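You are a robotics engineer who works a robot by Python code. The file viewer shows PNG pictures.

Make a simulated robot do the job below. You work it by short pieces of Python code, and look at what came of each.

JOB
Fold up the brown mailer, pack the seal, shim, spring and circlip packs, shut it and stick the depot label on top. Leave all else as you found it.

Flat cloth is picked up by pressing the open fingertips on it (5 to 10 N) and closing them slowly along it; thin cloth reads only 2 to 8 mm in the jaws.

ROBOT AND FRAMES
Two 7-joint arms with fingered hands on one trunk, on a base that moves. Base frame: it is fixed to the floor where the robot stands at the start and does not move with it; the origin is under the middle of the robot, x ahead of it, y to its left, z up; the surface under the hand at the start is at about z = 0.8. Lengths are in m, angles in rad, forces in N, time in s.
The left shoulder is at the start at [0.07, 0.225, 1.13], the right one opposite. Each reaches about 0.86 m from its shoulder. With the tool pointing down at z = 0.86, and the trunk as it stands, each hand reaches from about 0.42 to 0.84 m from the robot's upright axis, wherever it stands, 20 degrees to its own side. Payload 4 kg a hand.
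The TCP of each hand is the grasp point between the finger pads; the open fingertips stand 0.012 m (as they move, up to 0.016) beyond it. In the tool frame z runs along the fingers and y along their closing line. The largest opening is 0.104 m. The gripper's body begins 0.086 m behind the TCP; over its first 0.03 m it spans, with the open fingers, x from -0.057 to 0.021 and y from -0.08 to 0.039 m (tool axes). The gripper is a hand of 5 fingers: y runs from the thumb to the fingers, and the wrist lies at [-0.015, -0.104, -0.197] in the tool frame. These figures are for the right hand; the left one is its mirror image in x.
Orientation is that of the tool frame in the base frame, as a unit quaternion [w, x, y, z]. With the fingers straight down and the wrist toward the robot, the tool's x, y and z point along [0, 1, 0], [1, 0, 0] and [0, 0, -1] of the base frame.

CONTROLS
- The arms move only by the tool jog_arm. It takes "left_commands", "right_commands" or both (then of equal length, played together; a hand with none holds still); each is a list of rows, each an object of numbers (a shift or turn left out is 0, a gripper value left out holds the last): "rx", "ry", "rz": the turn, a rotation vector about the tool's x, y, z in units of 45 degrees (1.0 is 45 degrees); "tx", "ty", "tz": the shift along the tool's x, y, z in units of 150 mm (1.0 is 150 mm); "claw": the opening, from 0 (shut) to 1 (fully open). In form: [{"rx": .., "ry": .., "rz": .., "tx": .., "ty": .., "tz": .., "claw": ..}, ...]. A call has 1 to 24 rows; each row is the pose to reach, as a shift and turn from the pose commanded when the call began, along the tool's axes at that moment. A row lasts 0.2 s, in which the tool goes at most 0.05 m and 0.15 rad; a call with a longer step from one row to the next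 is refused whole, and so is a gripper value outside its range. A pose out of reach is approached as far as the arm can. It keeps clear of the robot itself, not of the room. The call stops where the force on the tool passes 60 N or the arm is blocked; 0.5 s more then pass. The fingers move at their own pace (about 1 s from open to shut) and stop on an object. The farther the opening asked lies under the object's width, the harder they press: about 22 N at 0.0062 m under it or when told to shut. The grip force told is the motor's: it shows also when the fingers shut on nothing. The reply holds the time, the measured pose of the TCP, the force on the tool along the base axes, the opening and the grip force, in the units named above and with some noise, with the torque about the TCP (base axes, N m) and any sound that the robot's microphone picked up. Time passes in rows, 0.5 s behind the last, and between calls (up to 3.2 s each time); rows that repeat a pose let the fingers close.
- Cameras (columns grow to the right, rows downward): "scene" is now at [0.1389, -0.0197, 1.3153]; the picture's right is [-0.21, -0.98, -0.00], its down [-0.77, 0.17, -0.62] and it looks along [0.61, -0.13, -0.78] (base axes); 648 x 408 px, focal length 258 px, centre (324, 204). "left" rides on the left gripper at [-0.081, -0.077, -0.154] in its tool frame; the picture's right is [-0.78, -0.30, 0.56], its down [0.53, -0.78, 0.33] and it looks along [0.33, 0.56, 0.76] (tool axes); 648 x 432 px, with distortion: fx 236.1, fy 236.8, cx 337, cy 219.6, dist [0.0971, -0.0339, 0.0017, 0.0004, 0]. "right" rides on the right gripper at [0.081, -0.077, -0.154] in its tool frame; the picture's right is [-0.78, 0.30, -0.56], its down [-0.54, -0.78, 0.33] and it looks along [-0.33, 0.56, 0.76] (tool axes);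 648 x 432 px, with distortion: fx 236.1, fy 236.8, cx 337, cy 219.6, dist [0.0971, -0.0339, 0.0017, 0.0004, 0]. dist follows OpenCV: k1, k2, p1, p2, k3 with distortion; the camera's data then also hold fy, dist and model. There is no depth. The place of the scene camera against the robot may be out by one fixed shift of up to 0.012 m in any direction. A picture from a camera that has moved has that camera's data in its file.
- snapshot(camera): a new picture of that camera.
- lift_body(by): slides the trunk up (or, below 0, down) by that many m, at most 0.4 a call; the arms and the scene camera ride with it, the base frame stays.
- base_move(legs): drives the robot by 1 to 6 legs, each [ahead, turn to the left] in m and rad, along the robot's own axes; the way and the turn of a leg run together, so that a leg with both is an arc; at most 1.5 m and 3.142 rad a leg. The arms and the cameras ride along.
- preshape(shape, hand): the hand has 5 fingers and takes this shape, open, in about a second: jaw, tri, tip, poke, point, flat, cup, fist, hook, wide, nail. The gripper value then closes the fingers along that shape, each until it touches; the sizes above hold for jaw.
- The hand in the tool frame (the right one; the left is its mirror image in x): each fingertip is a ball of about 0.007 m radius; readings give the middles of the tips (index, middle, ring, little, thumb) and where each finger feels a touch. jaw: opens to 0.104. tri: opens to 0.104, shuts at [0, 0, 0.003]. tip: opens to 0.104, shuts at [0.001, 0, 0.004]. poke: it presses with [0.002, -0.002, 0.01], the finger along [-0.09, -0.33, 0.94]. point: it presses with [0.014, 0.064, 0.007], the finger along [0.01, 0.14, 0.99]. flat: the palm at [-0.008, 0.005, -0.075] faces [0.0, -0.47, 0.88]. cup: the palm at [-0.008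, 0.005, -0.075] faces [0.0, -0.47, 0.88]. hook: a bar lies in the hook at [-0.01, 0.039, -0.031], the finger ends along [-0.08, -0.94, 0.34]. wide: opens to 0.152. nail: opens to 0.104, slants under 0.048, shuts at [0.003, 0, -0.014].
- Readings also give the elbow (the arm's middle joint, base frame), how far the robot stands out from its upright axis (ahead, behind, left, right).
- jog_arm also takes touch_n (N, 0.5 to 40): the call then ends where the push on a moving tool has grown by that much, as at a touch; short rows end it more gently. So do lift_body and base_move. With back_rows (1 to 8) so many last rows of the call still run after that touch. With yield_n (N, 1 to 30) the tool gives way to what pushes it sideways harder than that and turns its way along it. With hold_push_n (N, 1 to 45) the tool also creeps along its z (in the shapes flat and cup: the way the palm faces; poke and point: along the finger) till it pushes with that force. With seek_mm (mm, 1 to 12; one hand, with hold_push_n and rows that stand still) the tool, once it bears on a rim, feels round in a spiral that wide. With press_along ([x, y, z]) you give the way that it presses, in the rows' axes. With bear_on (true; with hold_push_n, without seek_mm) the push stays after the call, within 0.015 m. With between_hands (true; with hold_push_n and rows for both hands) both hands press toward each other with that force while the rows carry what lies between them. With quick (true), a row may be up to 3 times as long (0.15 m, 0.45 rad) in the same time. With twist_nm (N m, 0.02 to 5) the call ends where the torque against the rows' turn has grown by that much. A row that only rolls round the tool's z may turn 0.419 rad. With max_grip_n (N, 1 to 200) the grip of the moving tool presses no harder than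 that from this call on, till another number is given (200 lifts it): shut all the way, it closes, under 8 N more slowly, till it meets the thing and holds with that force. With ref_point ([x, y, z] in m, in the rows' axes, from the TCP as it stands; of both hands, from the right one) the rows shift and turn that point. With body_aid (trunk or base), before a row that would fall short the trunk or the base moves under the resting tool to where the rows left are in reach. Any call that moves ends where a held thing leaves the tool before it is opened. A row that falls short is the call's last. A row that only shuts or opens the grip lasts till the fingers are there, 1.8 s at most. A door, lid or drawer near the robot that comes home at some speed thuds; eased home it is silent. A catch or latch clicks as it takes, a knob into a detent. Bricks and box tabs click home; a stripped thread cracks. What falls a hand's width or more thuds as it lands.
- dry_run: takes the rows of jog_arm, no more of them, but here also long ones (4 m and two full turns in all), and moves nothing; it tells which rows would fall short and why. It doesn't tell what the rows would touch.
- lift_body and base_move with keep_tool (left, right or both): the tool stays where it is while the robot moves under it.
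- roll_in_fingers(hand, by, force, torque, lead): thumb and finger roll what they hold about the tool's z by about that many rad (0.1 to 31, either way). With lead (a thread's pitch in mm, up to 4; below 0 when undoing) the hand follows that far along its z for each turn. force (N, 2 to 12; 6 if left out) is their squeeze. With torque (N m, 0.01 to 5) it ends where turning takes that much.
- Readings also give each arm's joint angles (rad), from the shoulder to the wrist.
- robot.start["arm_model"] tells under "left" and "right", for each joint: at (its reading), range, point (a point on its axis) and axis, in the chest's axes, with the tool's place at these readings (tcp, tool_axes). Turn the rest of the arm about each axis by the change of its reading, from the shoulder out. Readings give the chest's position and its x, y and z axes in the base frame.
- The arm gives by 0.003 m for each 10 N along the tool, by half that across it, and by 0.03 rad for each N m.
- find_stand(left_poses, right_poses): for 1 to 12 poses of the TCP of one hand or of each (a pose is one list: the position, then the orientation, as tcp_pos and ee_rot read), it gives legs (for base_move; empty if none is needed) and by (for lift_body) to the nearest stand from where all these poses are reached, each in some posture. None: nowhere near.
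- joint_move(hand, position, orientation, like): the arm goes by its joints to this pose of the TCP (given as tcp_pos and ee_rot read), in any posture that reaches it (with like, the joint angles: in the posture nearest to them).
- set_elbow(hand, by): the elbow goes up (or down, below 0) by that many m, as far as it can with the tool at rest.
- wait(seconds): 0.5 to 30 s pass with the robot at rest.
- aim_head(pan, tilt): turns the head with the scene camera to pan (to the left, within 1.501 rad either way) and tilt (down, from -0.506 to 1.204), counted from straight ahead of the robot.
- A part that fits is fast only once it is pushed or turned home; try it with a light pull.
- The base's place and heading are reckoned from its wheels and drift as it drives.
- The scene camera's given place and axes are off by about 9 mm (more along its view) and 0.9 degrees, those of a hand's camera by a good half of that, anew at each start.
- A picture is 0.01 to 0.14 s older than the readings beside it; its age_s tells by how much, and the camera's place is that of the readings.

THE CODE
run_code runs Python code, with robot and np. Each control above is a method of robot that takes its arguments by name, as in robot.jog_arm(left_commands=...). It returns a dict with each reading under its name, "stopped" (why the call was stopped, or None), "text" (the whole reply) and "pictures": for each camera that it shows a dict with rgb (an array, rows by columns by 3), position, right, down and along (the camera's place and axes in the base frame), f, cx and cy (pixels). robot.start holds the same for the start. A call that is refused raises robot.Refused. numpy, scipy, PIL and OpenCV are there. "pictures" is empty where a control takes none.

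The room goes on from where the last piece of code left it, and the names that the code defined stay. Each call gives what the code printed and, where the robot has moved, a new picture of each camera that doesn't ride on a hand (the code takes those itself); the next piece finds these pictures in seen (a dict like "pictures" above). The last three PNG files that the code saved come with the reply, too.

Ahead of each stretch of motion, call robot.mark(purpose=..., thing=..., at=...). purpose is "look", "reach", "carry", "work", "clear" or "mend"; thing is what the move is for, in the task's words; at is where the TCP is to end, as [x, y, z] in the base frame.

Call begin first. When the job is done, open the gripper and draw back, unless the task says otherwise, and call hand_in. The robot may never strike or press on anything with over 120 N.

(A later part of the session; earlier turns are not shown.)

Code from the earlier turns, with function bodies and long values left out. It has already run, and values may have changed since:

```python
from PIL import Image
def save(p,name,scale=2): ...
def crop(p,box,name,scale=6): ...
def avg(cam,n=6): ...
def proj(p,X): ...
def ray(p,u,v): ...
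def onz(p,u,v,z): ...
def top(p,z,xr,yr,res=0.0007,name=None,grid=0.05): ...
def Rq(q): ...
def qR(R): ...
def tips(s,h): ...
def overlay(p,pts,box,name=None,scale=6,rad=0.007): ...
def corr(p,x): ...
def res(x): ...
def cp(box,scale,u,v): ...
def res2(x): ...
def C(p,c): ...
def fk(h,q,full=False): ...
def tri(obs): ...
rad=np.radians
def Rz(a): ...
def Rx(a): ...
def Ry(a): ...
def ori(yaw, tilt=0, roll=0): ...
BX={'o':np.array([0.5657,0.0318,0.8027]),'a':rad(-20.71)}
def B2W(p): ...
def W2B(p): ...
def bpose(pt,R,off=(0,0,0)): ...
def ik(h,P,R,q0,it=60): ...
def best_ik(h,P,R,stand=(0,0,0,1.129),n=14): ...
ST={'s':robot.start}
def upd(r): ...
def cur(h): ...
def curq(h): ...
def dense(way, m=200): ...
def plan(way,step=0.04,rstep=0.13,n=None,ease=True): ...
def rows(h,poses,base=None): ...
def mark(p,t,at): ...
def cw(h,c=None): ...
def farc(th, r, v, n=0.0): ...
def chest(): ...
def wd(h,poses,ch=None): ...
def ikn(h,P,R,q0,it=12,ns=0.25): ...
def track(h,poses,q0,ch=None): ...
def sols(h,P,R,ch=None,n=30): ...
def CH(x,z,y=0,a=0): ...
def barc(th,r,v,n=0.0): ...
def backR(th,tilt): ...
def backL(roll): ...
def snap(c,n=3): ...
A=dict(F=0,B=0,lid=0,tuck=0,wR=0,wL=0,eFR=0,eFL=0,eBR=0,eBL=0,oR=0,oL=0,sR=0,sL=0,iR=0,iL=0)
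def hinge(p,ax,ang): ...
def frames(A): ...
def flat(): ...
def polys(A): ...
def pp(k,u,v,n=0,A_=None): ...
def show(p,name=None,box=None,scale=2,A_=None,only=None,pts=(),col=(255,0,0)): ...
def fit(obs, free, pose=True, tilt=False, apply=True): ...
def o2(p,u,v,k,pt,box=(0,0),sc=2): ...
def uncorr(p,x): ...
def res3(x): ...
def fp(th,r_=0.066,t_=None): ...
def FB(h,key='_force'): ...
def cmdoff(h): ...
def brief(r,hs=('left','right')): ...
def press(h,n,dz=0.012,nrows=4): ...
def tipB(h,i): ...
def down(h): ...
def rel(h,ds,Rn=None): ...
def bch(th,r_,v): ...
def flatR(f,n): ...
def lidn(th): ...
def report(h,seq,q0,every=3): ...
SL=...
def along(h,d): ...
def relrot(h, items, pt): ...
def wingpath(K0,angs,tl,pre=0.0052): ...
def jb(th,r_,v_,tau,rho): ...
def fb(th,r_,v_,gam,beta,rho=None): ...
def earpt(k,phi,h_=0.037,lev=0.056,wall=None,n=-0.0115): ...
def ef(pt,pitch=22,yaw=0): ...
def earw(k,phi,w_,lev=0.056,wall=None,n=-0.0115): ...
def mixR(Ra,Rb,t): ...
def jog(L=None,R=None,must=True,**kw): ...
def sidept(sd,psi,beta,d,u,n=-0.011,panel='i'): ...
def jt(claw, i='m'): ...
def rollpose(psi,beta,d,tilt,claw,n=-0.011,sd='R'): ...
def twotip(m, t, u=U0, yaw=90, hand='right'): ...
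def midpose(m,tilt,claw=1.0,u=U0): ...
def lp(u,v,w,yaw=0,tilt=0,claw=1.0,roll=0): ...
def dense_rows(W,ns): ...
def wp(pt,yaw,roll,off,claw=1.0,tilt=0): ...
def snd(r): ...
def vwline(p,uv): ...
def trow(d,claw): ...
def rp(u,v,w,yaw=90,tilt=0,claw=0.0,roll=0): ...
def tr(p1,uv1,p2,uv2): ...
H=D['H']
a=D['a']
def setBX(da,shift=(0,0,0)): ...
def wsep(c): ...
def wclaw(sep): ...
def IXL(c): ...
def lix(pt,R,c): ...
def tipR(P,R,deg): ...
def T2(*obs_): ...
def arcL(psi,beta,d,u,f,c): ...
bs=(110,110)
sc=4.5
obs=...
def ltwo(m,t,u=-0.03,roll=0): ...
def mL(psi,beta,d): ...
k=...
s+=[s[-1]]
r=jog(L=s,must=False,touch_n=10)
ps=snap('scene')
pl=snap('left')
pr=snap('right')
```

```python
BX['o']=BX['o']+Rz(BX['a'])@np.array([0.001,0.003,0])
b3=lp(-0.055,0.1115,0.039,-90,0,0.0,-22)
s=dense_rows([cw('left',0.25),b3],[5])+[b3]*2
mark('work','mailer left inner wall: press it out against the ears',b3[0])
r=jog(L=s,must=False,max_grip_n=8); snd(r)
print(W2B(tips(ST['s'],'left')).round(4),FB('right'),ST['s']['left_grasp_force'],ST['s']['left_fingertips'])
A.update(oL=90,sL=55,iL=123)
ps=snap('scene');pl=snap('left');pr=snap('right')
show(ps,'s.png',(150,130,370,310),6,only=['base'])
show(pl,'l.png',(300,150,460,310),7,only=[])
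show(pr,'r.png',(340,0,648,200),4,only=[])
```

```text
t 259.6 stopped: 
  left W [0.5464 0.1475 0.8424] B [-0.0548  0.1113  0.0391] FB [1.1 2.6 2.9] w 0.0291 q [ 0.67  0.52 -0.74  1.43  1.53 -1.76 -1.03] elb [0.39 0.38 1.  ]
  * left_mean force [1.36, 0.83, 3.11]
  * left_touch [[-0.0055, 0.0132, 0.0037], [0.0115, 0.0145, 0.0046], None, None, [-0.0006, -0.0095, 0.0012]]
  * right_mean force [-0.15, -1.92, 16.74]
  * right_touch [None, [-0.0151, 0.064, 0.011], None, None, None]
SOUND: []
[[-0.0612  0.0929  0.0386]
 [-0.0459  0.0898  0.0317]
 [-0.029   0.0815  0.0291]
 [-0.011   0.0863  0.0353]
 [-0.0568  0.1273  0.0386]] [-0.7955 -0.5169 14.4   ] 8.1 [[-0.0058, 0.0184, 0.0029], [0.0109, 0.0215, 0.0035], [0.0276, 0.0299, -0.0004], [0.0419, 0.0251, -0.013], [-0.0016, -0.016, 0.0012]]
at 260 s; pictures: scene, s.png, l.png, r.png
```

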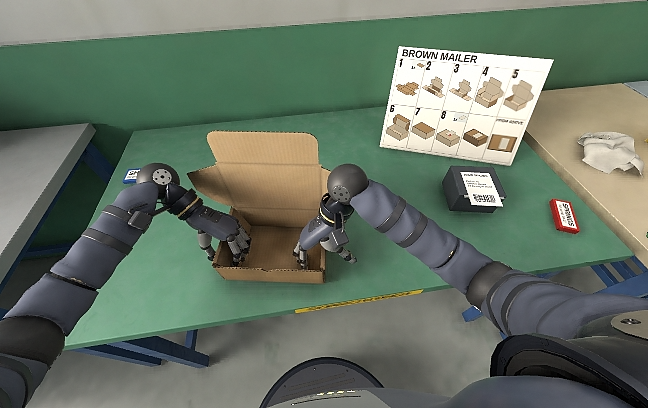

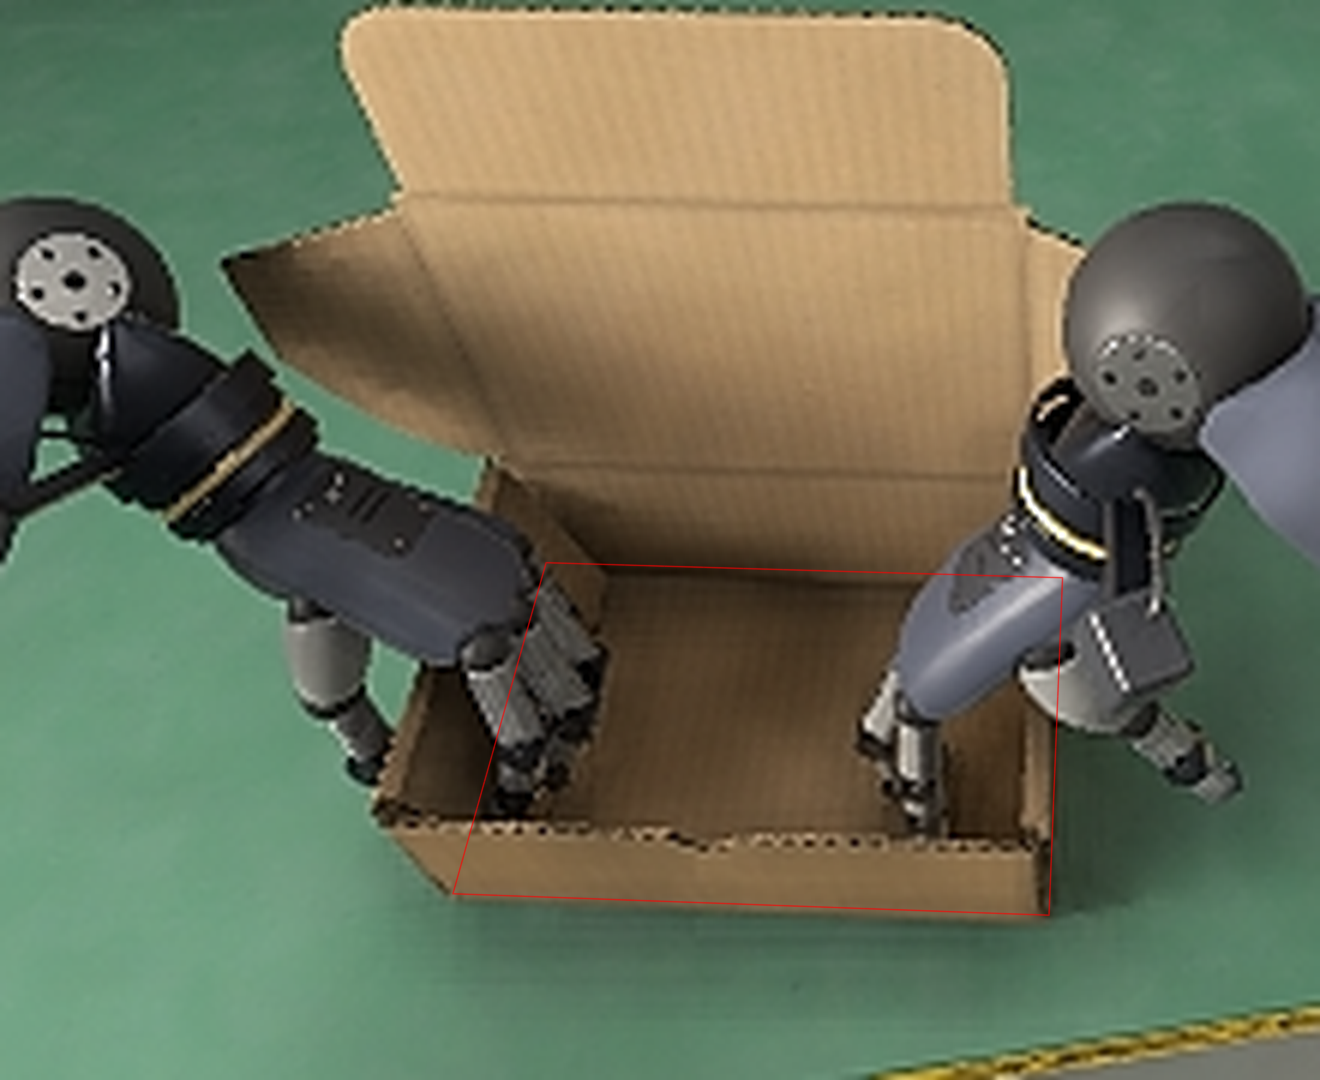

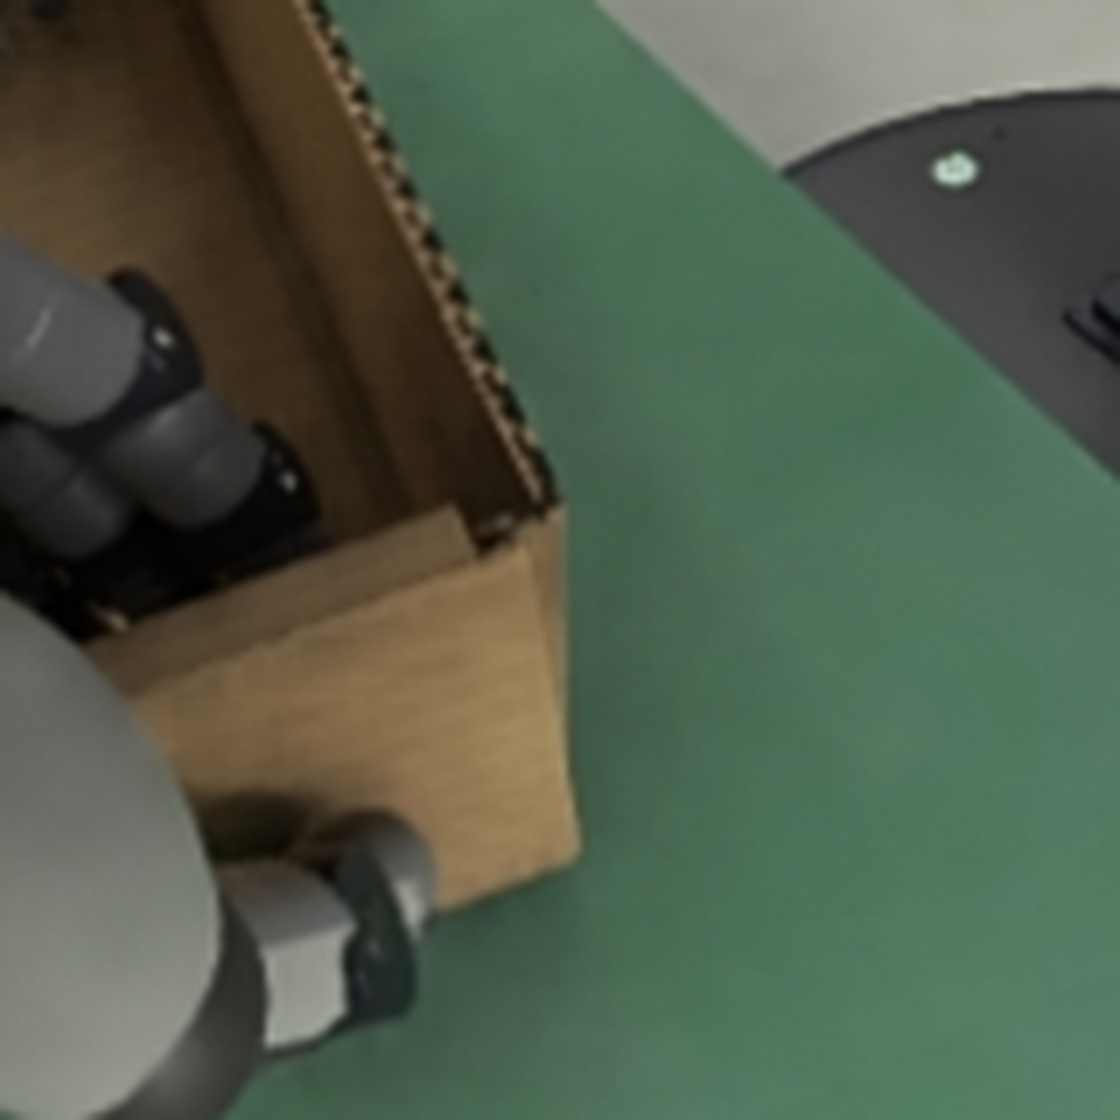

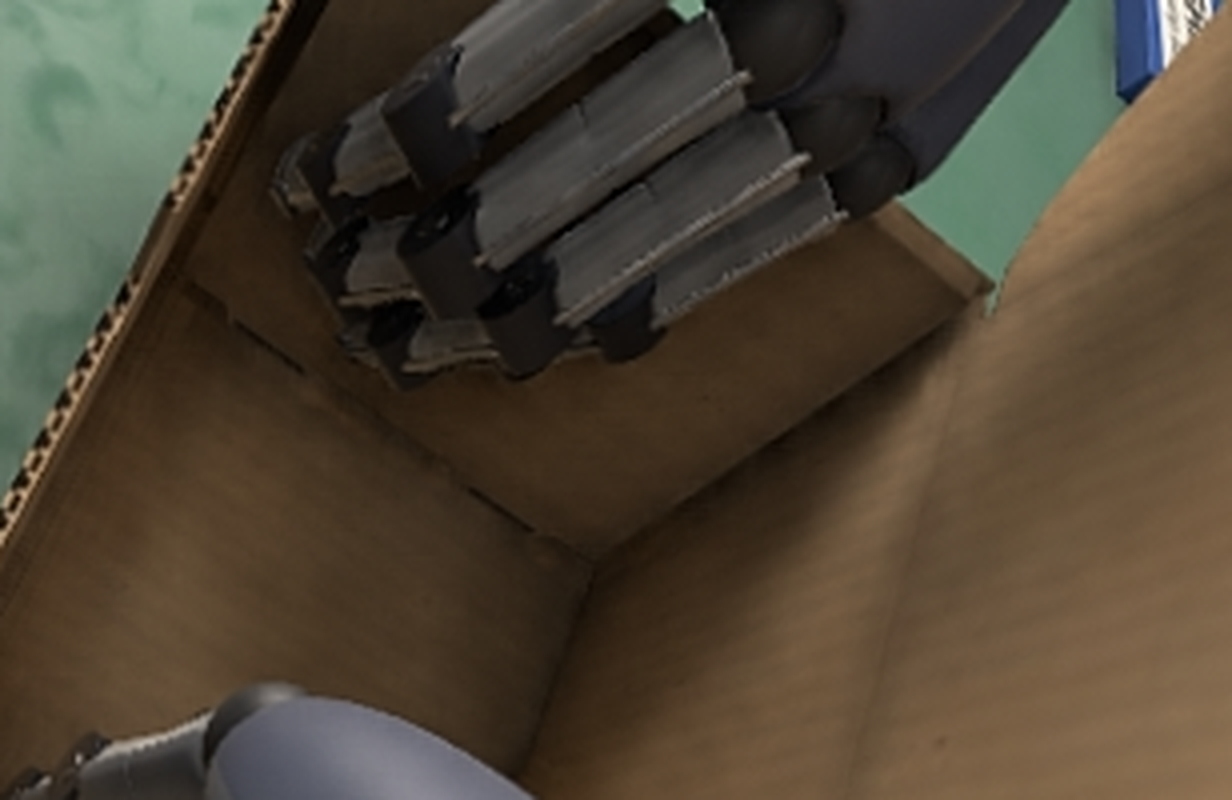

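```python
b4=lp(-0.055,0.1135,0.038,-90,0,0.0,-22)
mark('work','mailer left inner wall: press it out against the ears',b4[0])
r=jog(L=dense_rows([cw('left',0.0),b4],[2])+[b4]*2,must=False,max_grip_n=15); snd(r)
print(W2B(tips(ST['s'],'left')).round(4),FB('right'),ST['s']['left_grasp_force'],ST['s']['left_fingertips'])
ps=snap('scene');pl=snap('left');pr=snap('right',6)
show(ps,'s.png',(190,190,290,290),10,only=['base'])
show(pl,'l.png',(300,150,460,310),7,only=[])
im=show(pr,None,(360,20,620,180),5,only=[]); Image.fromarray((255*(im/255.)**0.6).astype(np.uint8)).save('r.png')
```

```text
t 260.7 stopped: 
  left W [0.5465 0.1479 0.8427] B [-0.0548  0.1117  0.0394] FB [1.8 2.2 4. ] w 0.0249 q [ 0.67  0.52 -0.74  1.43  1.53 -1.76 -1.03] elb [0.39 0.38 1.  ]
  * left_mean force [2.4, 0.71, 3.89]
  * left_touch [[-0.0056, 0.0124, 0.0055], [0.012, 0.0151, 0.0056], None, None, [-0.001, -0.0101, 0.0018]]
  * right_mean force [0.57, 0.41, 15.17]
  * right_touch [None, [-0.0147, 0.063, 0.0109], None, None, None]
SOUND: []
[[-0.0612  0.0933  0.0389]
 [-0.0456  0.0917  0.0327]
 [-0.0286  0.0892  0.0287]
 [-0.0111  0.0892  0.0357]
 [-0.056   0.127   0.0374]] [-0.1801  1.0898 15.3   ] 14.7 [[-0.0058, 0.0184, 0.0029], [0.0109, 0.02, 0.0028], [0.0282, 0.0226, 0.0002], [0.0418, 0.0226, -0.0129], [-0.0003, -0.0153, 0.0023]]
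at 261 s; pictures: scene, s.png, l.png, r.png
```

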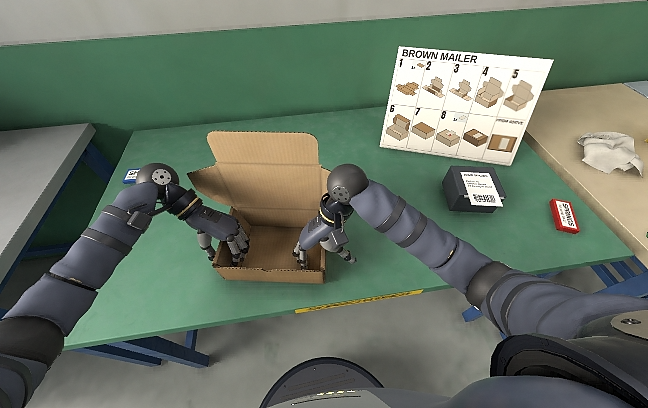

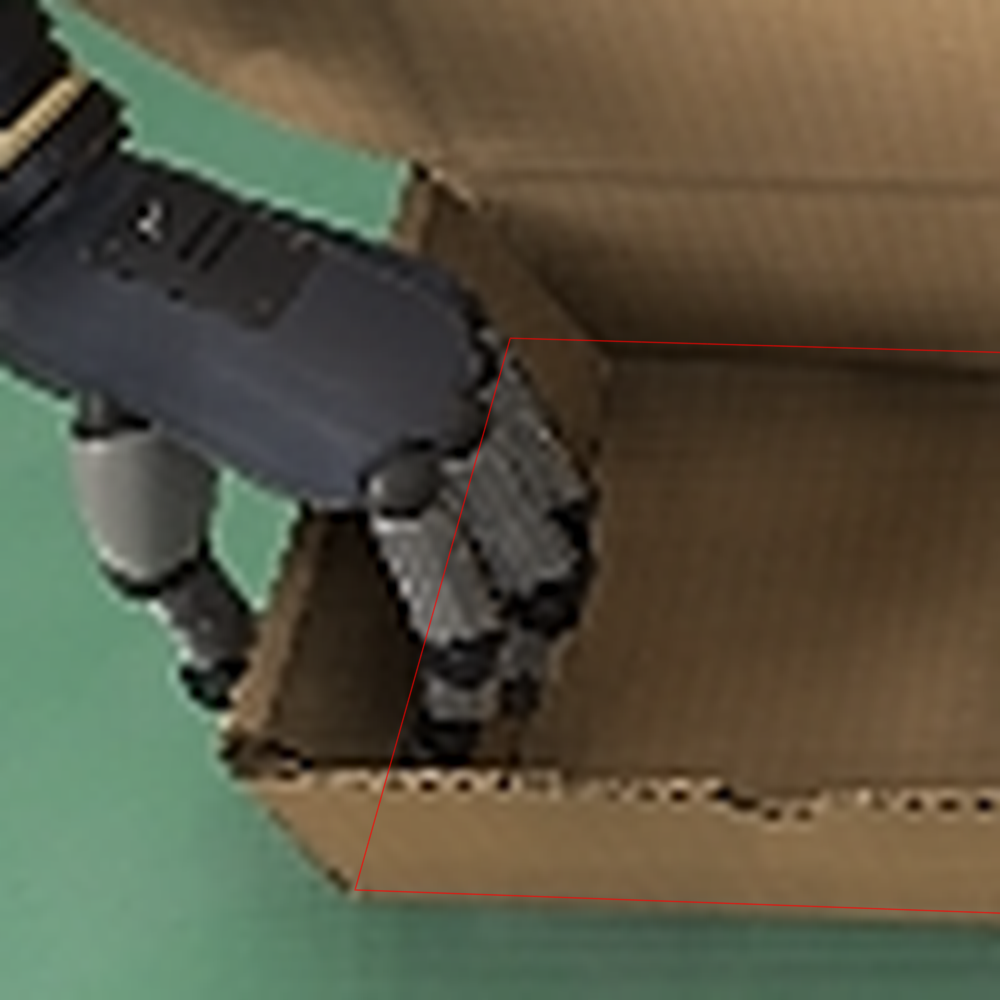

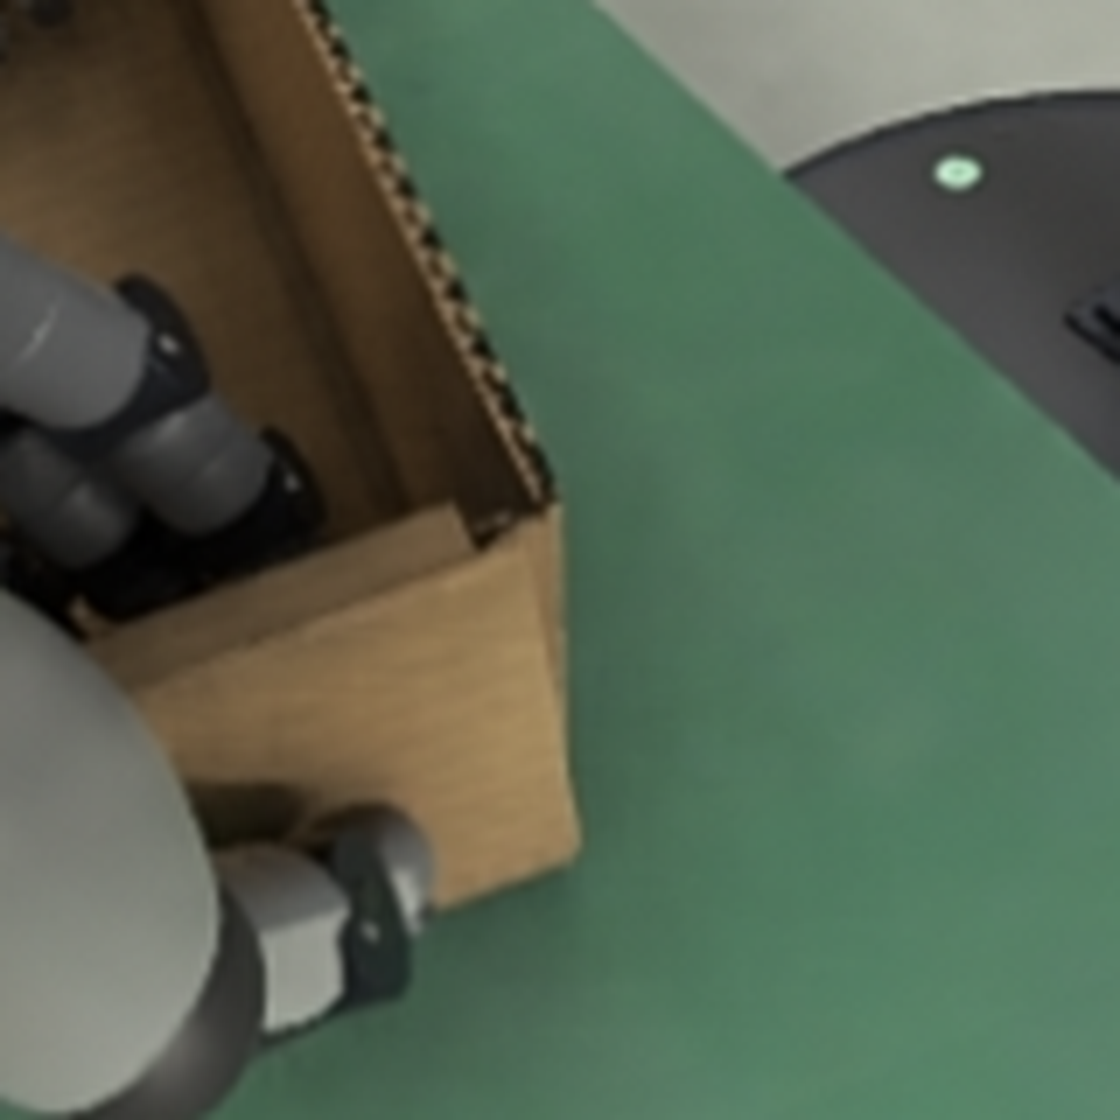

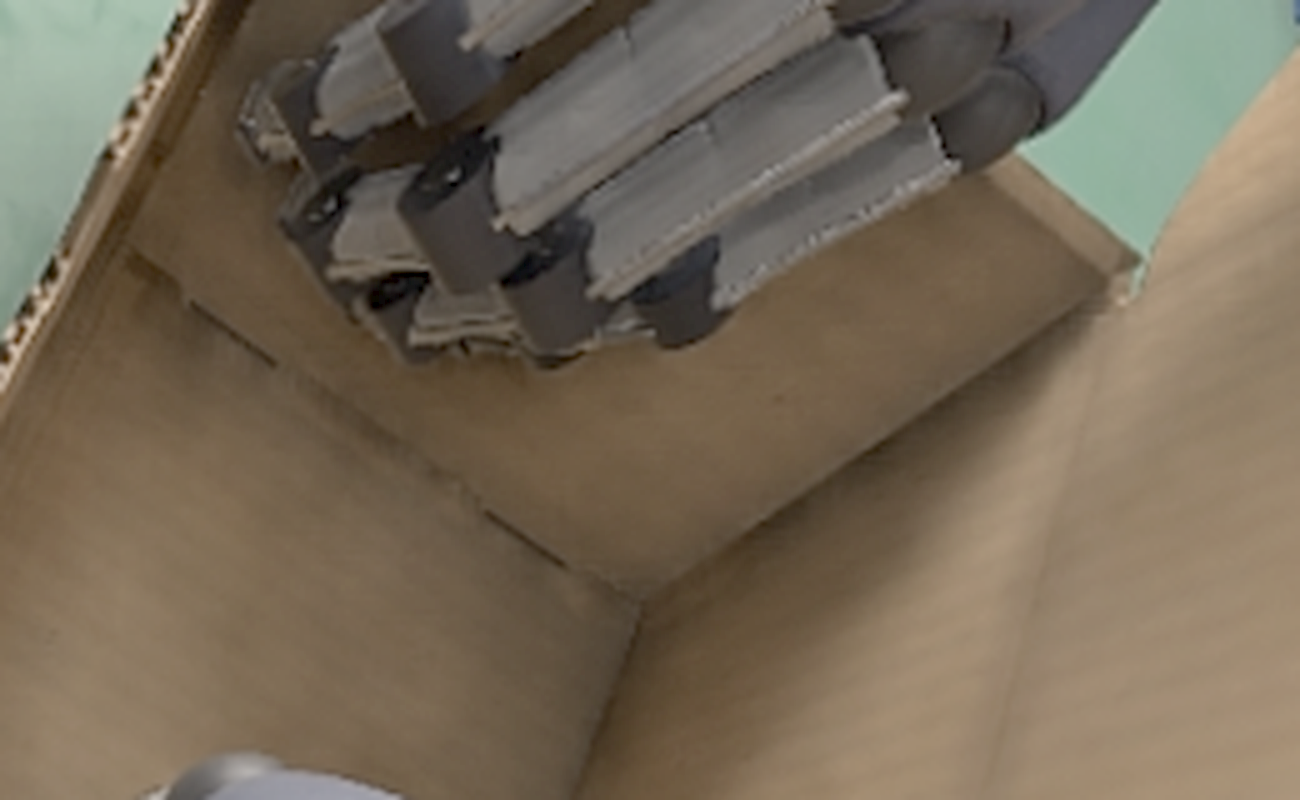

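```python
P,Rl=cur('left'); Q=Rz(BX['a']); c=tips(ST['s'],'left')[4]
def rotu(P,R,c,deg):
    Q=Rz(BX['a']); Rw=Q@Rx(rad(deg))@Q.T; return c+Rw@(P-c),Rw@R
P0=P+cmdoff('left')*(np.linalg.norm(ST['s']['left_force'])>4)
s=[(*rotu(P0+np.array([0,0,0.0012])*f+Q@np.array([0,0.002,0])*f,Rl,c,-9*f),0.0) for f in (0.3,0.65,1)]; s+=[s[-1]]*3
print(W2B(s[-1][0]))
mark('work','mailer left inner wall: ease its tabs over the floor to the slots',s[-1][0])
r=jog(L=s,must=False); snd(r)
print(W2B(tips(ST['s'],'left')).round(4),FB('right'),ST['s']['left_grasp_force'],ST['s']['left_fingertips'])
ps=snap('scene');pl=snap('left');pr=snap('right',6)
show(ps,'s.png',(190,190,290,290),10,only=['base'])
show(pl,'l.png',(300,150,460,310),7,only=[])
im=show(pr,None,(360,20,620,180),5,only=[]); Image.fromarray((255*(im/255.)**0.6).astype(np.uint8)).save('r.png')
```

```text
[-0.0552  0.1155  0.0411]
t 262.0 stopped: 
  left W [0.5481 0.1512 0.8429] B [-0.0541  0.1153  0.0396] FB [ 0.5 -2.6 -0.6] w 0.0229 q [ 0.64  0.52 -0.68  1.36  1.64 -1.77 -1.15] elb [0.38 0.38 0.99]
  * left_mean force [-0.05, -3.41, -0.25]
  * left_touch [[-0.0063, 0.0142, 0.005], [0.0107, 0.0152, 0.0031], [0.0286, 0.0145, -0.0002], None, [-0.0003, -0.0083, 0.002]]
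  * right_mean force [1.01, 1.26, 14.94]
  * right_touch [None, [-0.016, 0.0637, 0.0107], None, None, None]
SOUND: []
[[-0.0612  0.0973  0.041 ]
 [-0.0452  0.094   0.0361]
 [-0.0283  0.0939  0.0327]
 [-0.0103  0.0939  0.0379]
 [-0.0555  0.1282  0.0365]] [ 0.1276  1.8931 15.2   ] 14.8 [[-0.006, 0.018, 0.0041], [0.0108, 0.0205, 0.003], [0.0277, 0.02, -0.0002], [0.0425, 0.0208, -0.0117], [-0.001, -0.0132, 0.0015]]
at 262 s; pictures: scene, s.png, l.png, r.png
```

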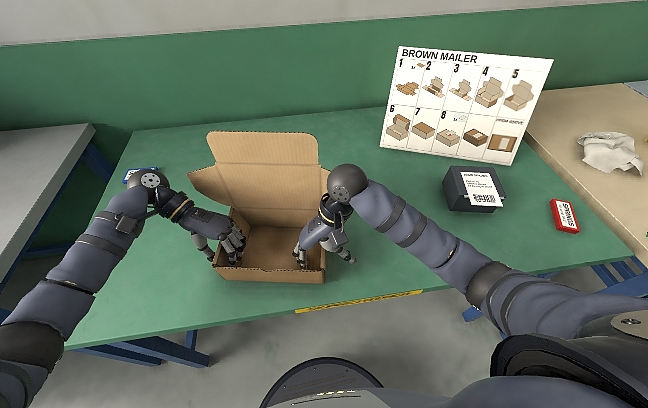

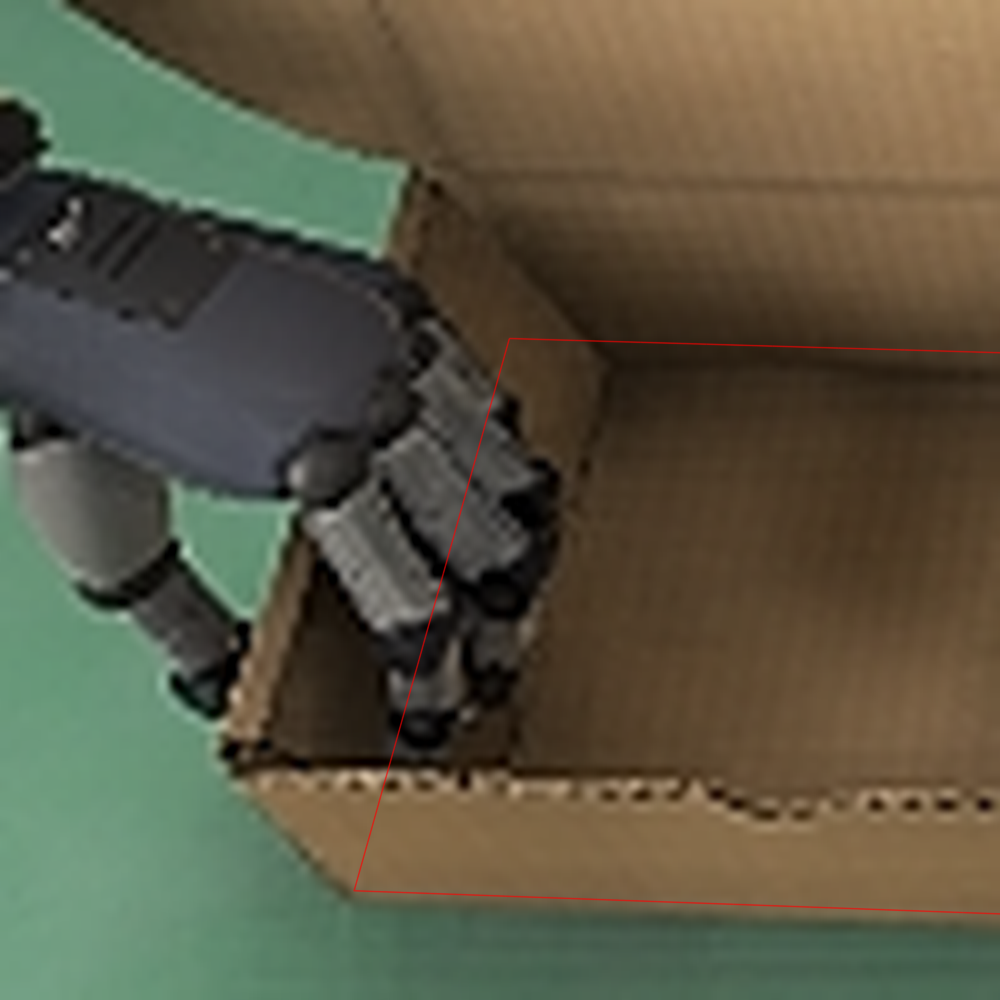

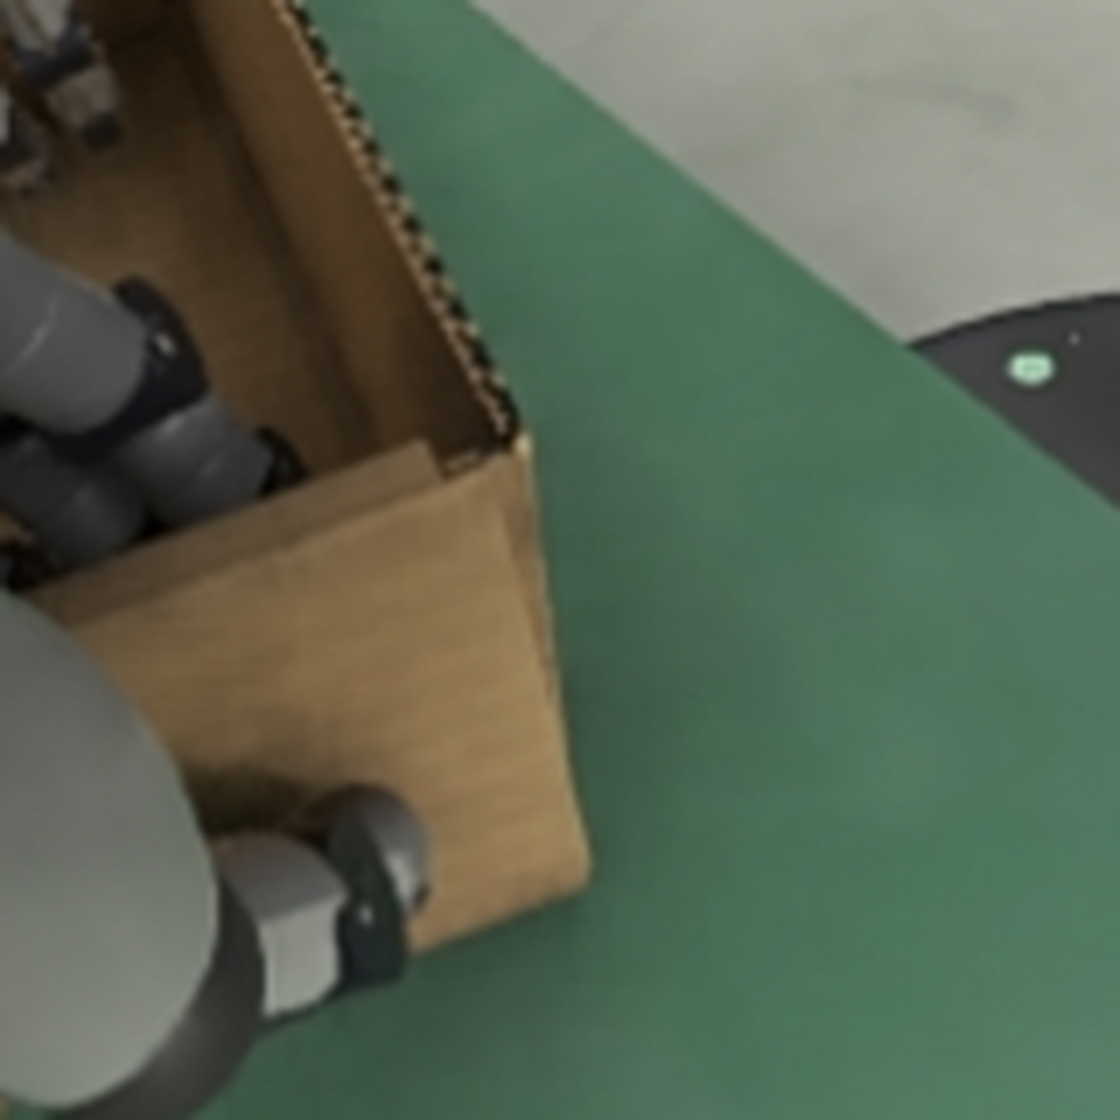

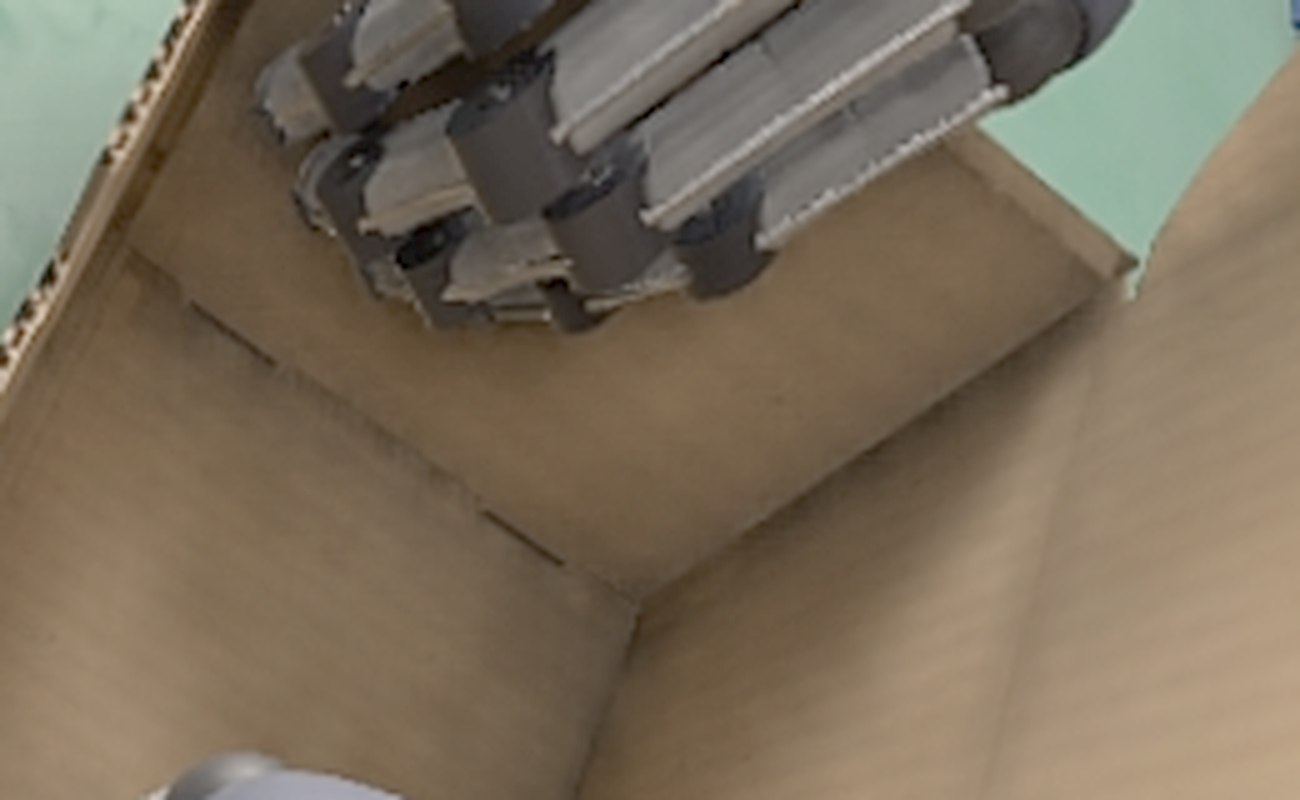

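```python
for uv in [(190,303),(275,366),(487,513),(565,567)]:
    c_=cp((360,20),5,uv[0]+.5,uv[1]+.5); print(W2B(onz(pr,c_[0],c_[1],0.8033+0.001)))
P,Rl=cur('left'); Q=Rz(BX['a']); c=tips(ST['s'],'left')[4]
P0=P+cmdoff('left')*(np.linalg.norm(ST['s']['left_force'])>4)
s=[(*rotu(P0+np.array([0,0,0.002])*f+Q@np.array([0,-0.001,0])*f,Rl,c,-7*f),0.0) for f in (0.0,0.3,0.65,1)]; s+=[s[-1]]*3
mark('work','mailer left inner wall: ease its tabs over the floor to the slots',s[-1][0])
r=jog(L=s,must=False,max_grip_n=200); snd(r)
print(W2B(tips(ST['s'],'left')).round(4),FB('right'),ST['s']['left_grasp_force'],ST['s']['left_fingertips'])
ps=snap('scene');pl=snap('left');pr=snap('right',6)
show(ps,'s.png',(190,190,290,290),10,only=['base'])
show(pl,'l.png',(300,150,460,310),7,only=[])
im=show(pr,None,(360,20,620,180),5,only=[]); Image.fromarray((255*(im/255.)**0.6).astype(np.uint8)).save('r.png')
```

```text
[-0.0536  0.0886  0.001 ]
[-0.0309  0.0882  0.001 ]
[0.028  0.0885 0.001 ]
[0.0506 0.0884 0.001 ]
t 263.9 stopped: 
  left W [0.549  0.1531 0.8466] B [-0.0537  0.1174  0.0433] FB [-1.4  1.9 -0.3] w 0.0137 q [ 0.63  0.51 -0.64  1.3   1.72 -1.79 -1.23] elb [0.38 0.37 0.99]
  * left_mean force [0.7, 1.69, 0.21]
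  * left_touch [[-0.0063, 0.0092, 0.0029], [0.0102, 0.008, 0.0018], None, None, [-0.0001, -0.0054, 0.003]]
  * right_mean force [0.89, 2.0, 15.8]
  * right_touch [None, [-0.0144, 0.0615, 0.0123], None, None, None]
SOUND: []
[[-0.0604  0.1046  0.0456]
 [-0.0445  0.1029  0.0397]
 [-0.0282  0.1015  0.0377]
 [-0.0106  0.099   0.0432]
 [-0.0544  0.1269  0.039 ]] [ 1.6297  2.077  16.1   ] 21.9 [[-0.0058, 0.0129, 0.0037], [0.0113, 0.0129, 0.0034], [0.0272, 0.0138, -0.0006], [0.0418, 0.0177, -0.0116], [-0.0001, -0.0104, 0.0017]]
at 264 s; pictures: scene, s.png, l.png, r.png
```

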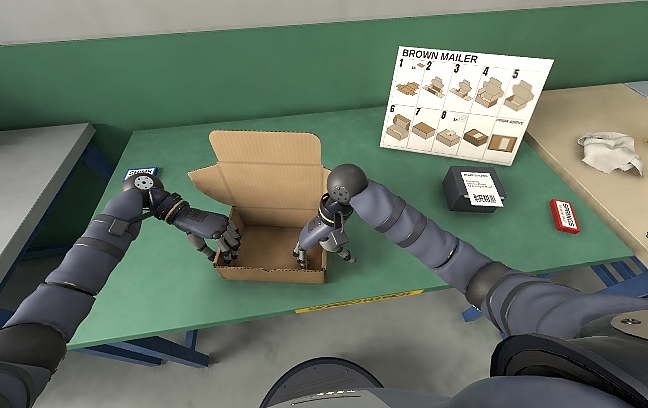

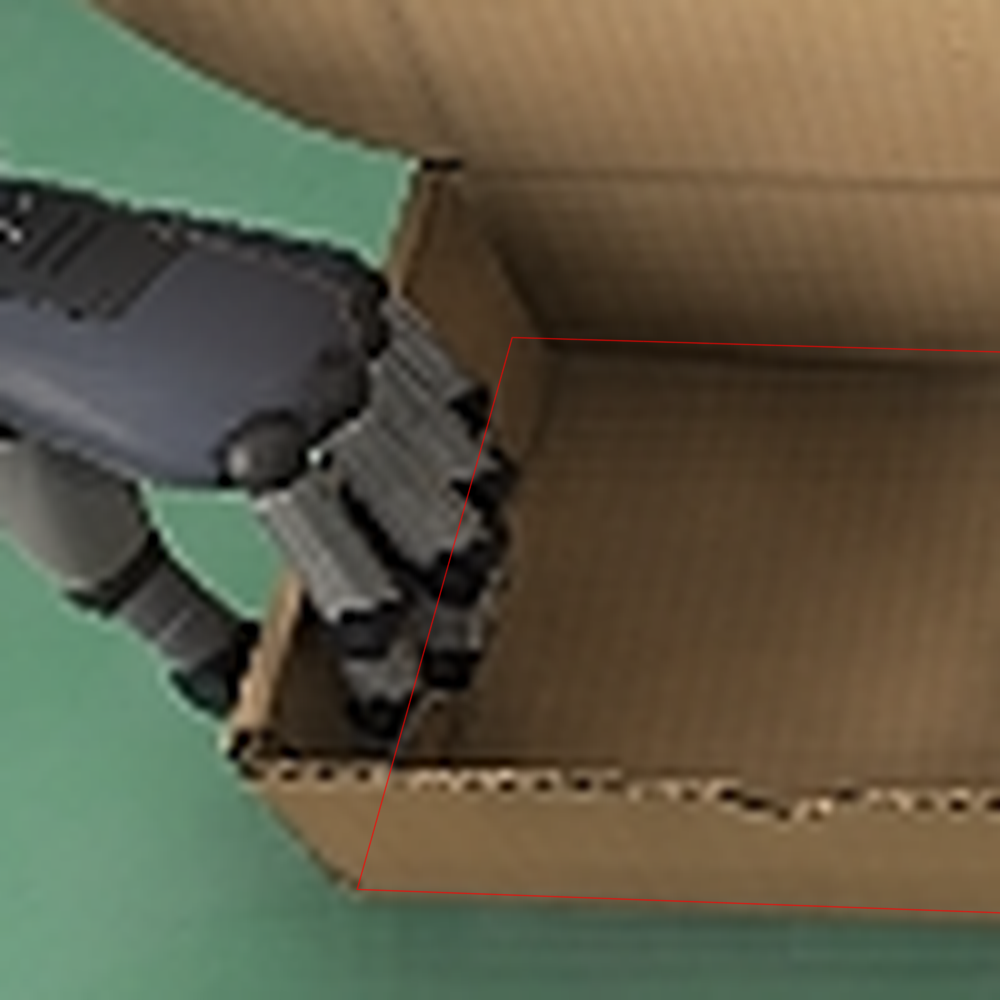

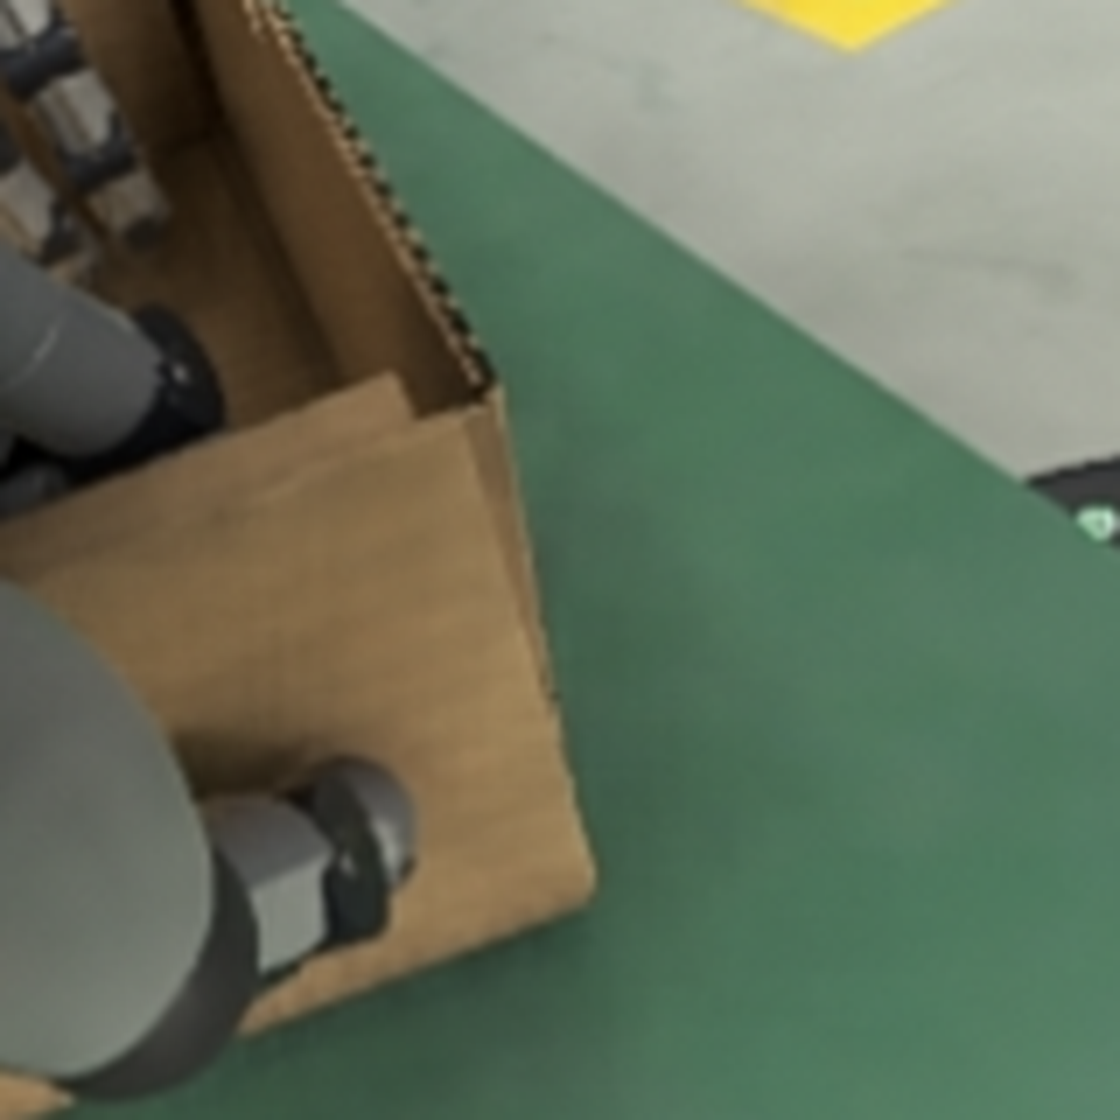

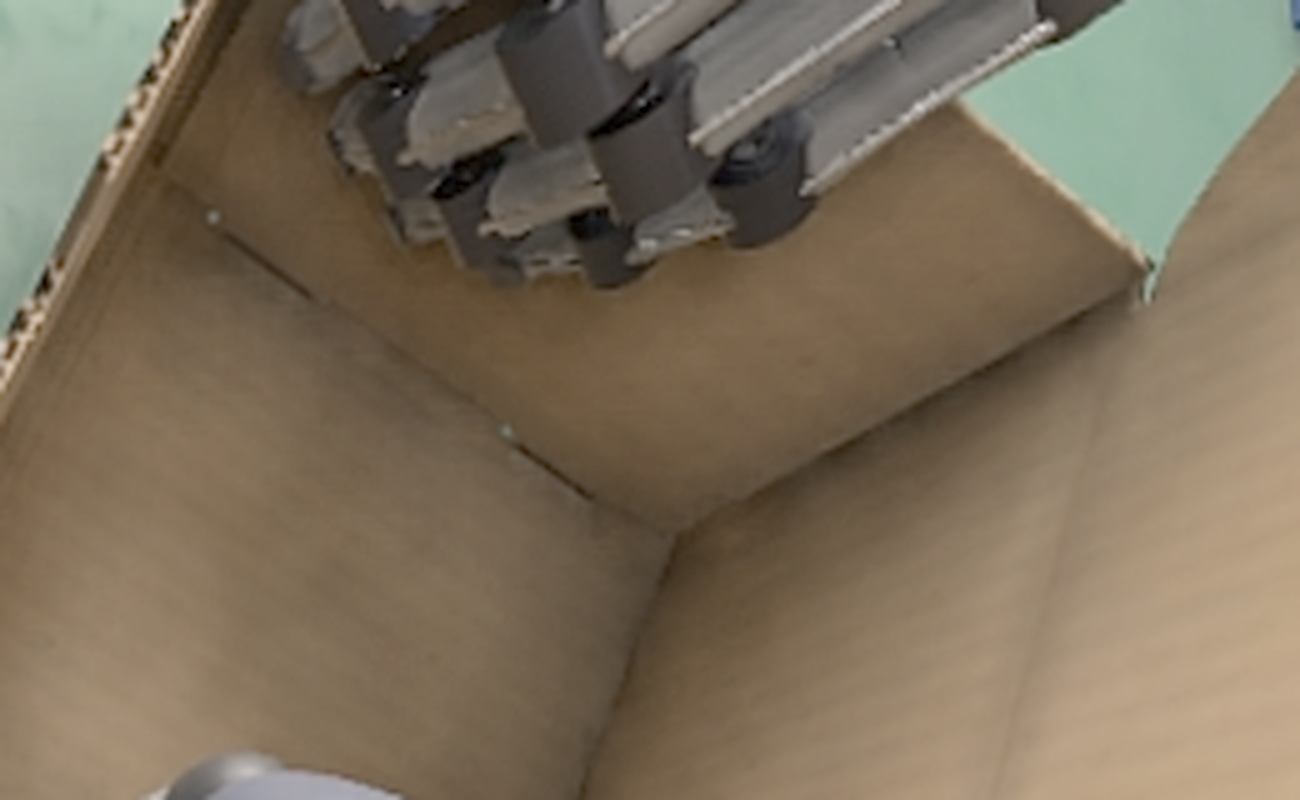

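```python
for uv in [(222,233),(312,300),(518,445),(595,498),(213,216),(506,431)]:
    c_=cp((360,20),5,uv[0]+.5,uv[1]+.5); print(W2B(onz(pr,c_[0],c_[1],0.8033+0.001)))
b5=lp(-0.055,0.1135,0.036,-90,0,0.0,-22)
mark('work','mailer left inner wall: press its top down until the tabs click',b5[0]+[0,0,-0.018])
r=jog(L=dense_rows([cw('left',0.0),b5],[4]),must=False); snd(r)
print(W2B(tips(ST['s'],'left')).round(4),FB('right'),ST['s']['left_grasp_force'],ST['s']['left_fingertips'])
if 'click' not in r['text']:
    pr=snap('right',6); im=show(pr,None,(360,20,620,180),5,only=[]); Image.fromarray((255*(im/255.)**0.6).astype(np.uint8)).save('r.png')
    pl=snap('left'); show(pl,'l.png',(300,150,460,310),7,only=[])
```

```text
[-0.0539  0.1075  0.001 ]
[-0.0295  0.1074  0.001 ]
[0.0286 0.1081 0.001 ]
[0.0512 0.1084 0.001 ]
[-0.0573  0.1096  0.001 ]
[0.0246 0.1093 0.001 ]
t 265.5 stopped: 
  left W [0.5461 0.1495 0.8434] B [-0.0556  0.1131  0.0401] FB [-0.6  4.3  6. ] w 0.0115 q [ 0.68  0.53 -0.76  1.44  1.55 -1.75 -1.04] elb [0.39 0.38 1.  ]
  * left_touch [[-0.0056, 0.0051, 0.0034], [0.01, 0.0055, 0.0019], [0.0267, 0.0045, -0.0008], None, [-0.0003, -0.0054, 0.0017]]
  * right_touch [None, [-0.0152, 0.0596, 0.0113], None, None, None]
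SOUND: []
[[-0.0623  0.1026  0.0393]
 [-0.0453  0.1024  0.0345]
 [-0.0304  0.1016  0.0315]
 [-0.0123  0.0984  0.0366]
 [-0.0562  0.1235  0.0385]] [ 0.7317 -0.4297 15.6   ] 22.1 [[-0.0059, 0.0106, 0.0033], [0.0117, 0.0106, 0.0015], [0.0267, 0.0113, -0.0011], [0.0417, 0.0145, -0.0124], [-0.0001, -0.0104, 0.0017]]
at 266 s; pictures: scene, r.png, l.png
```

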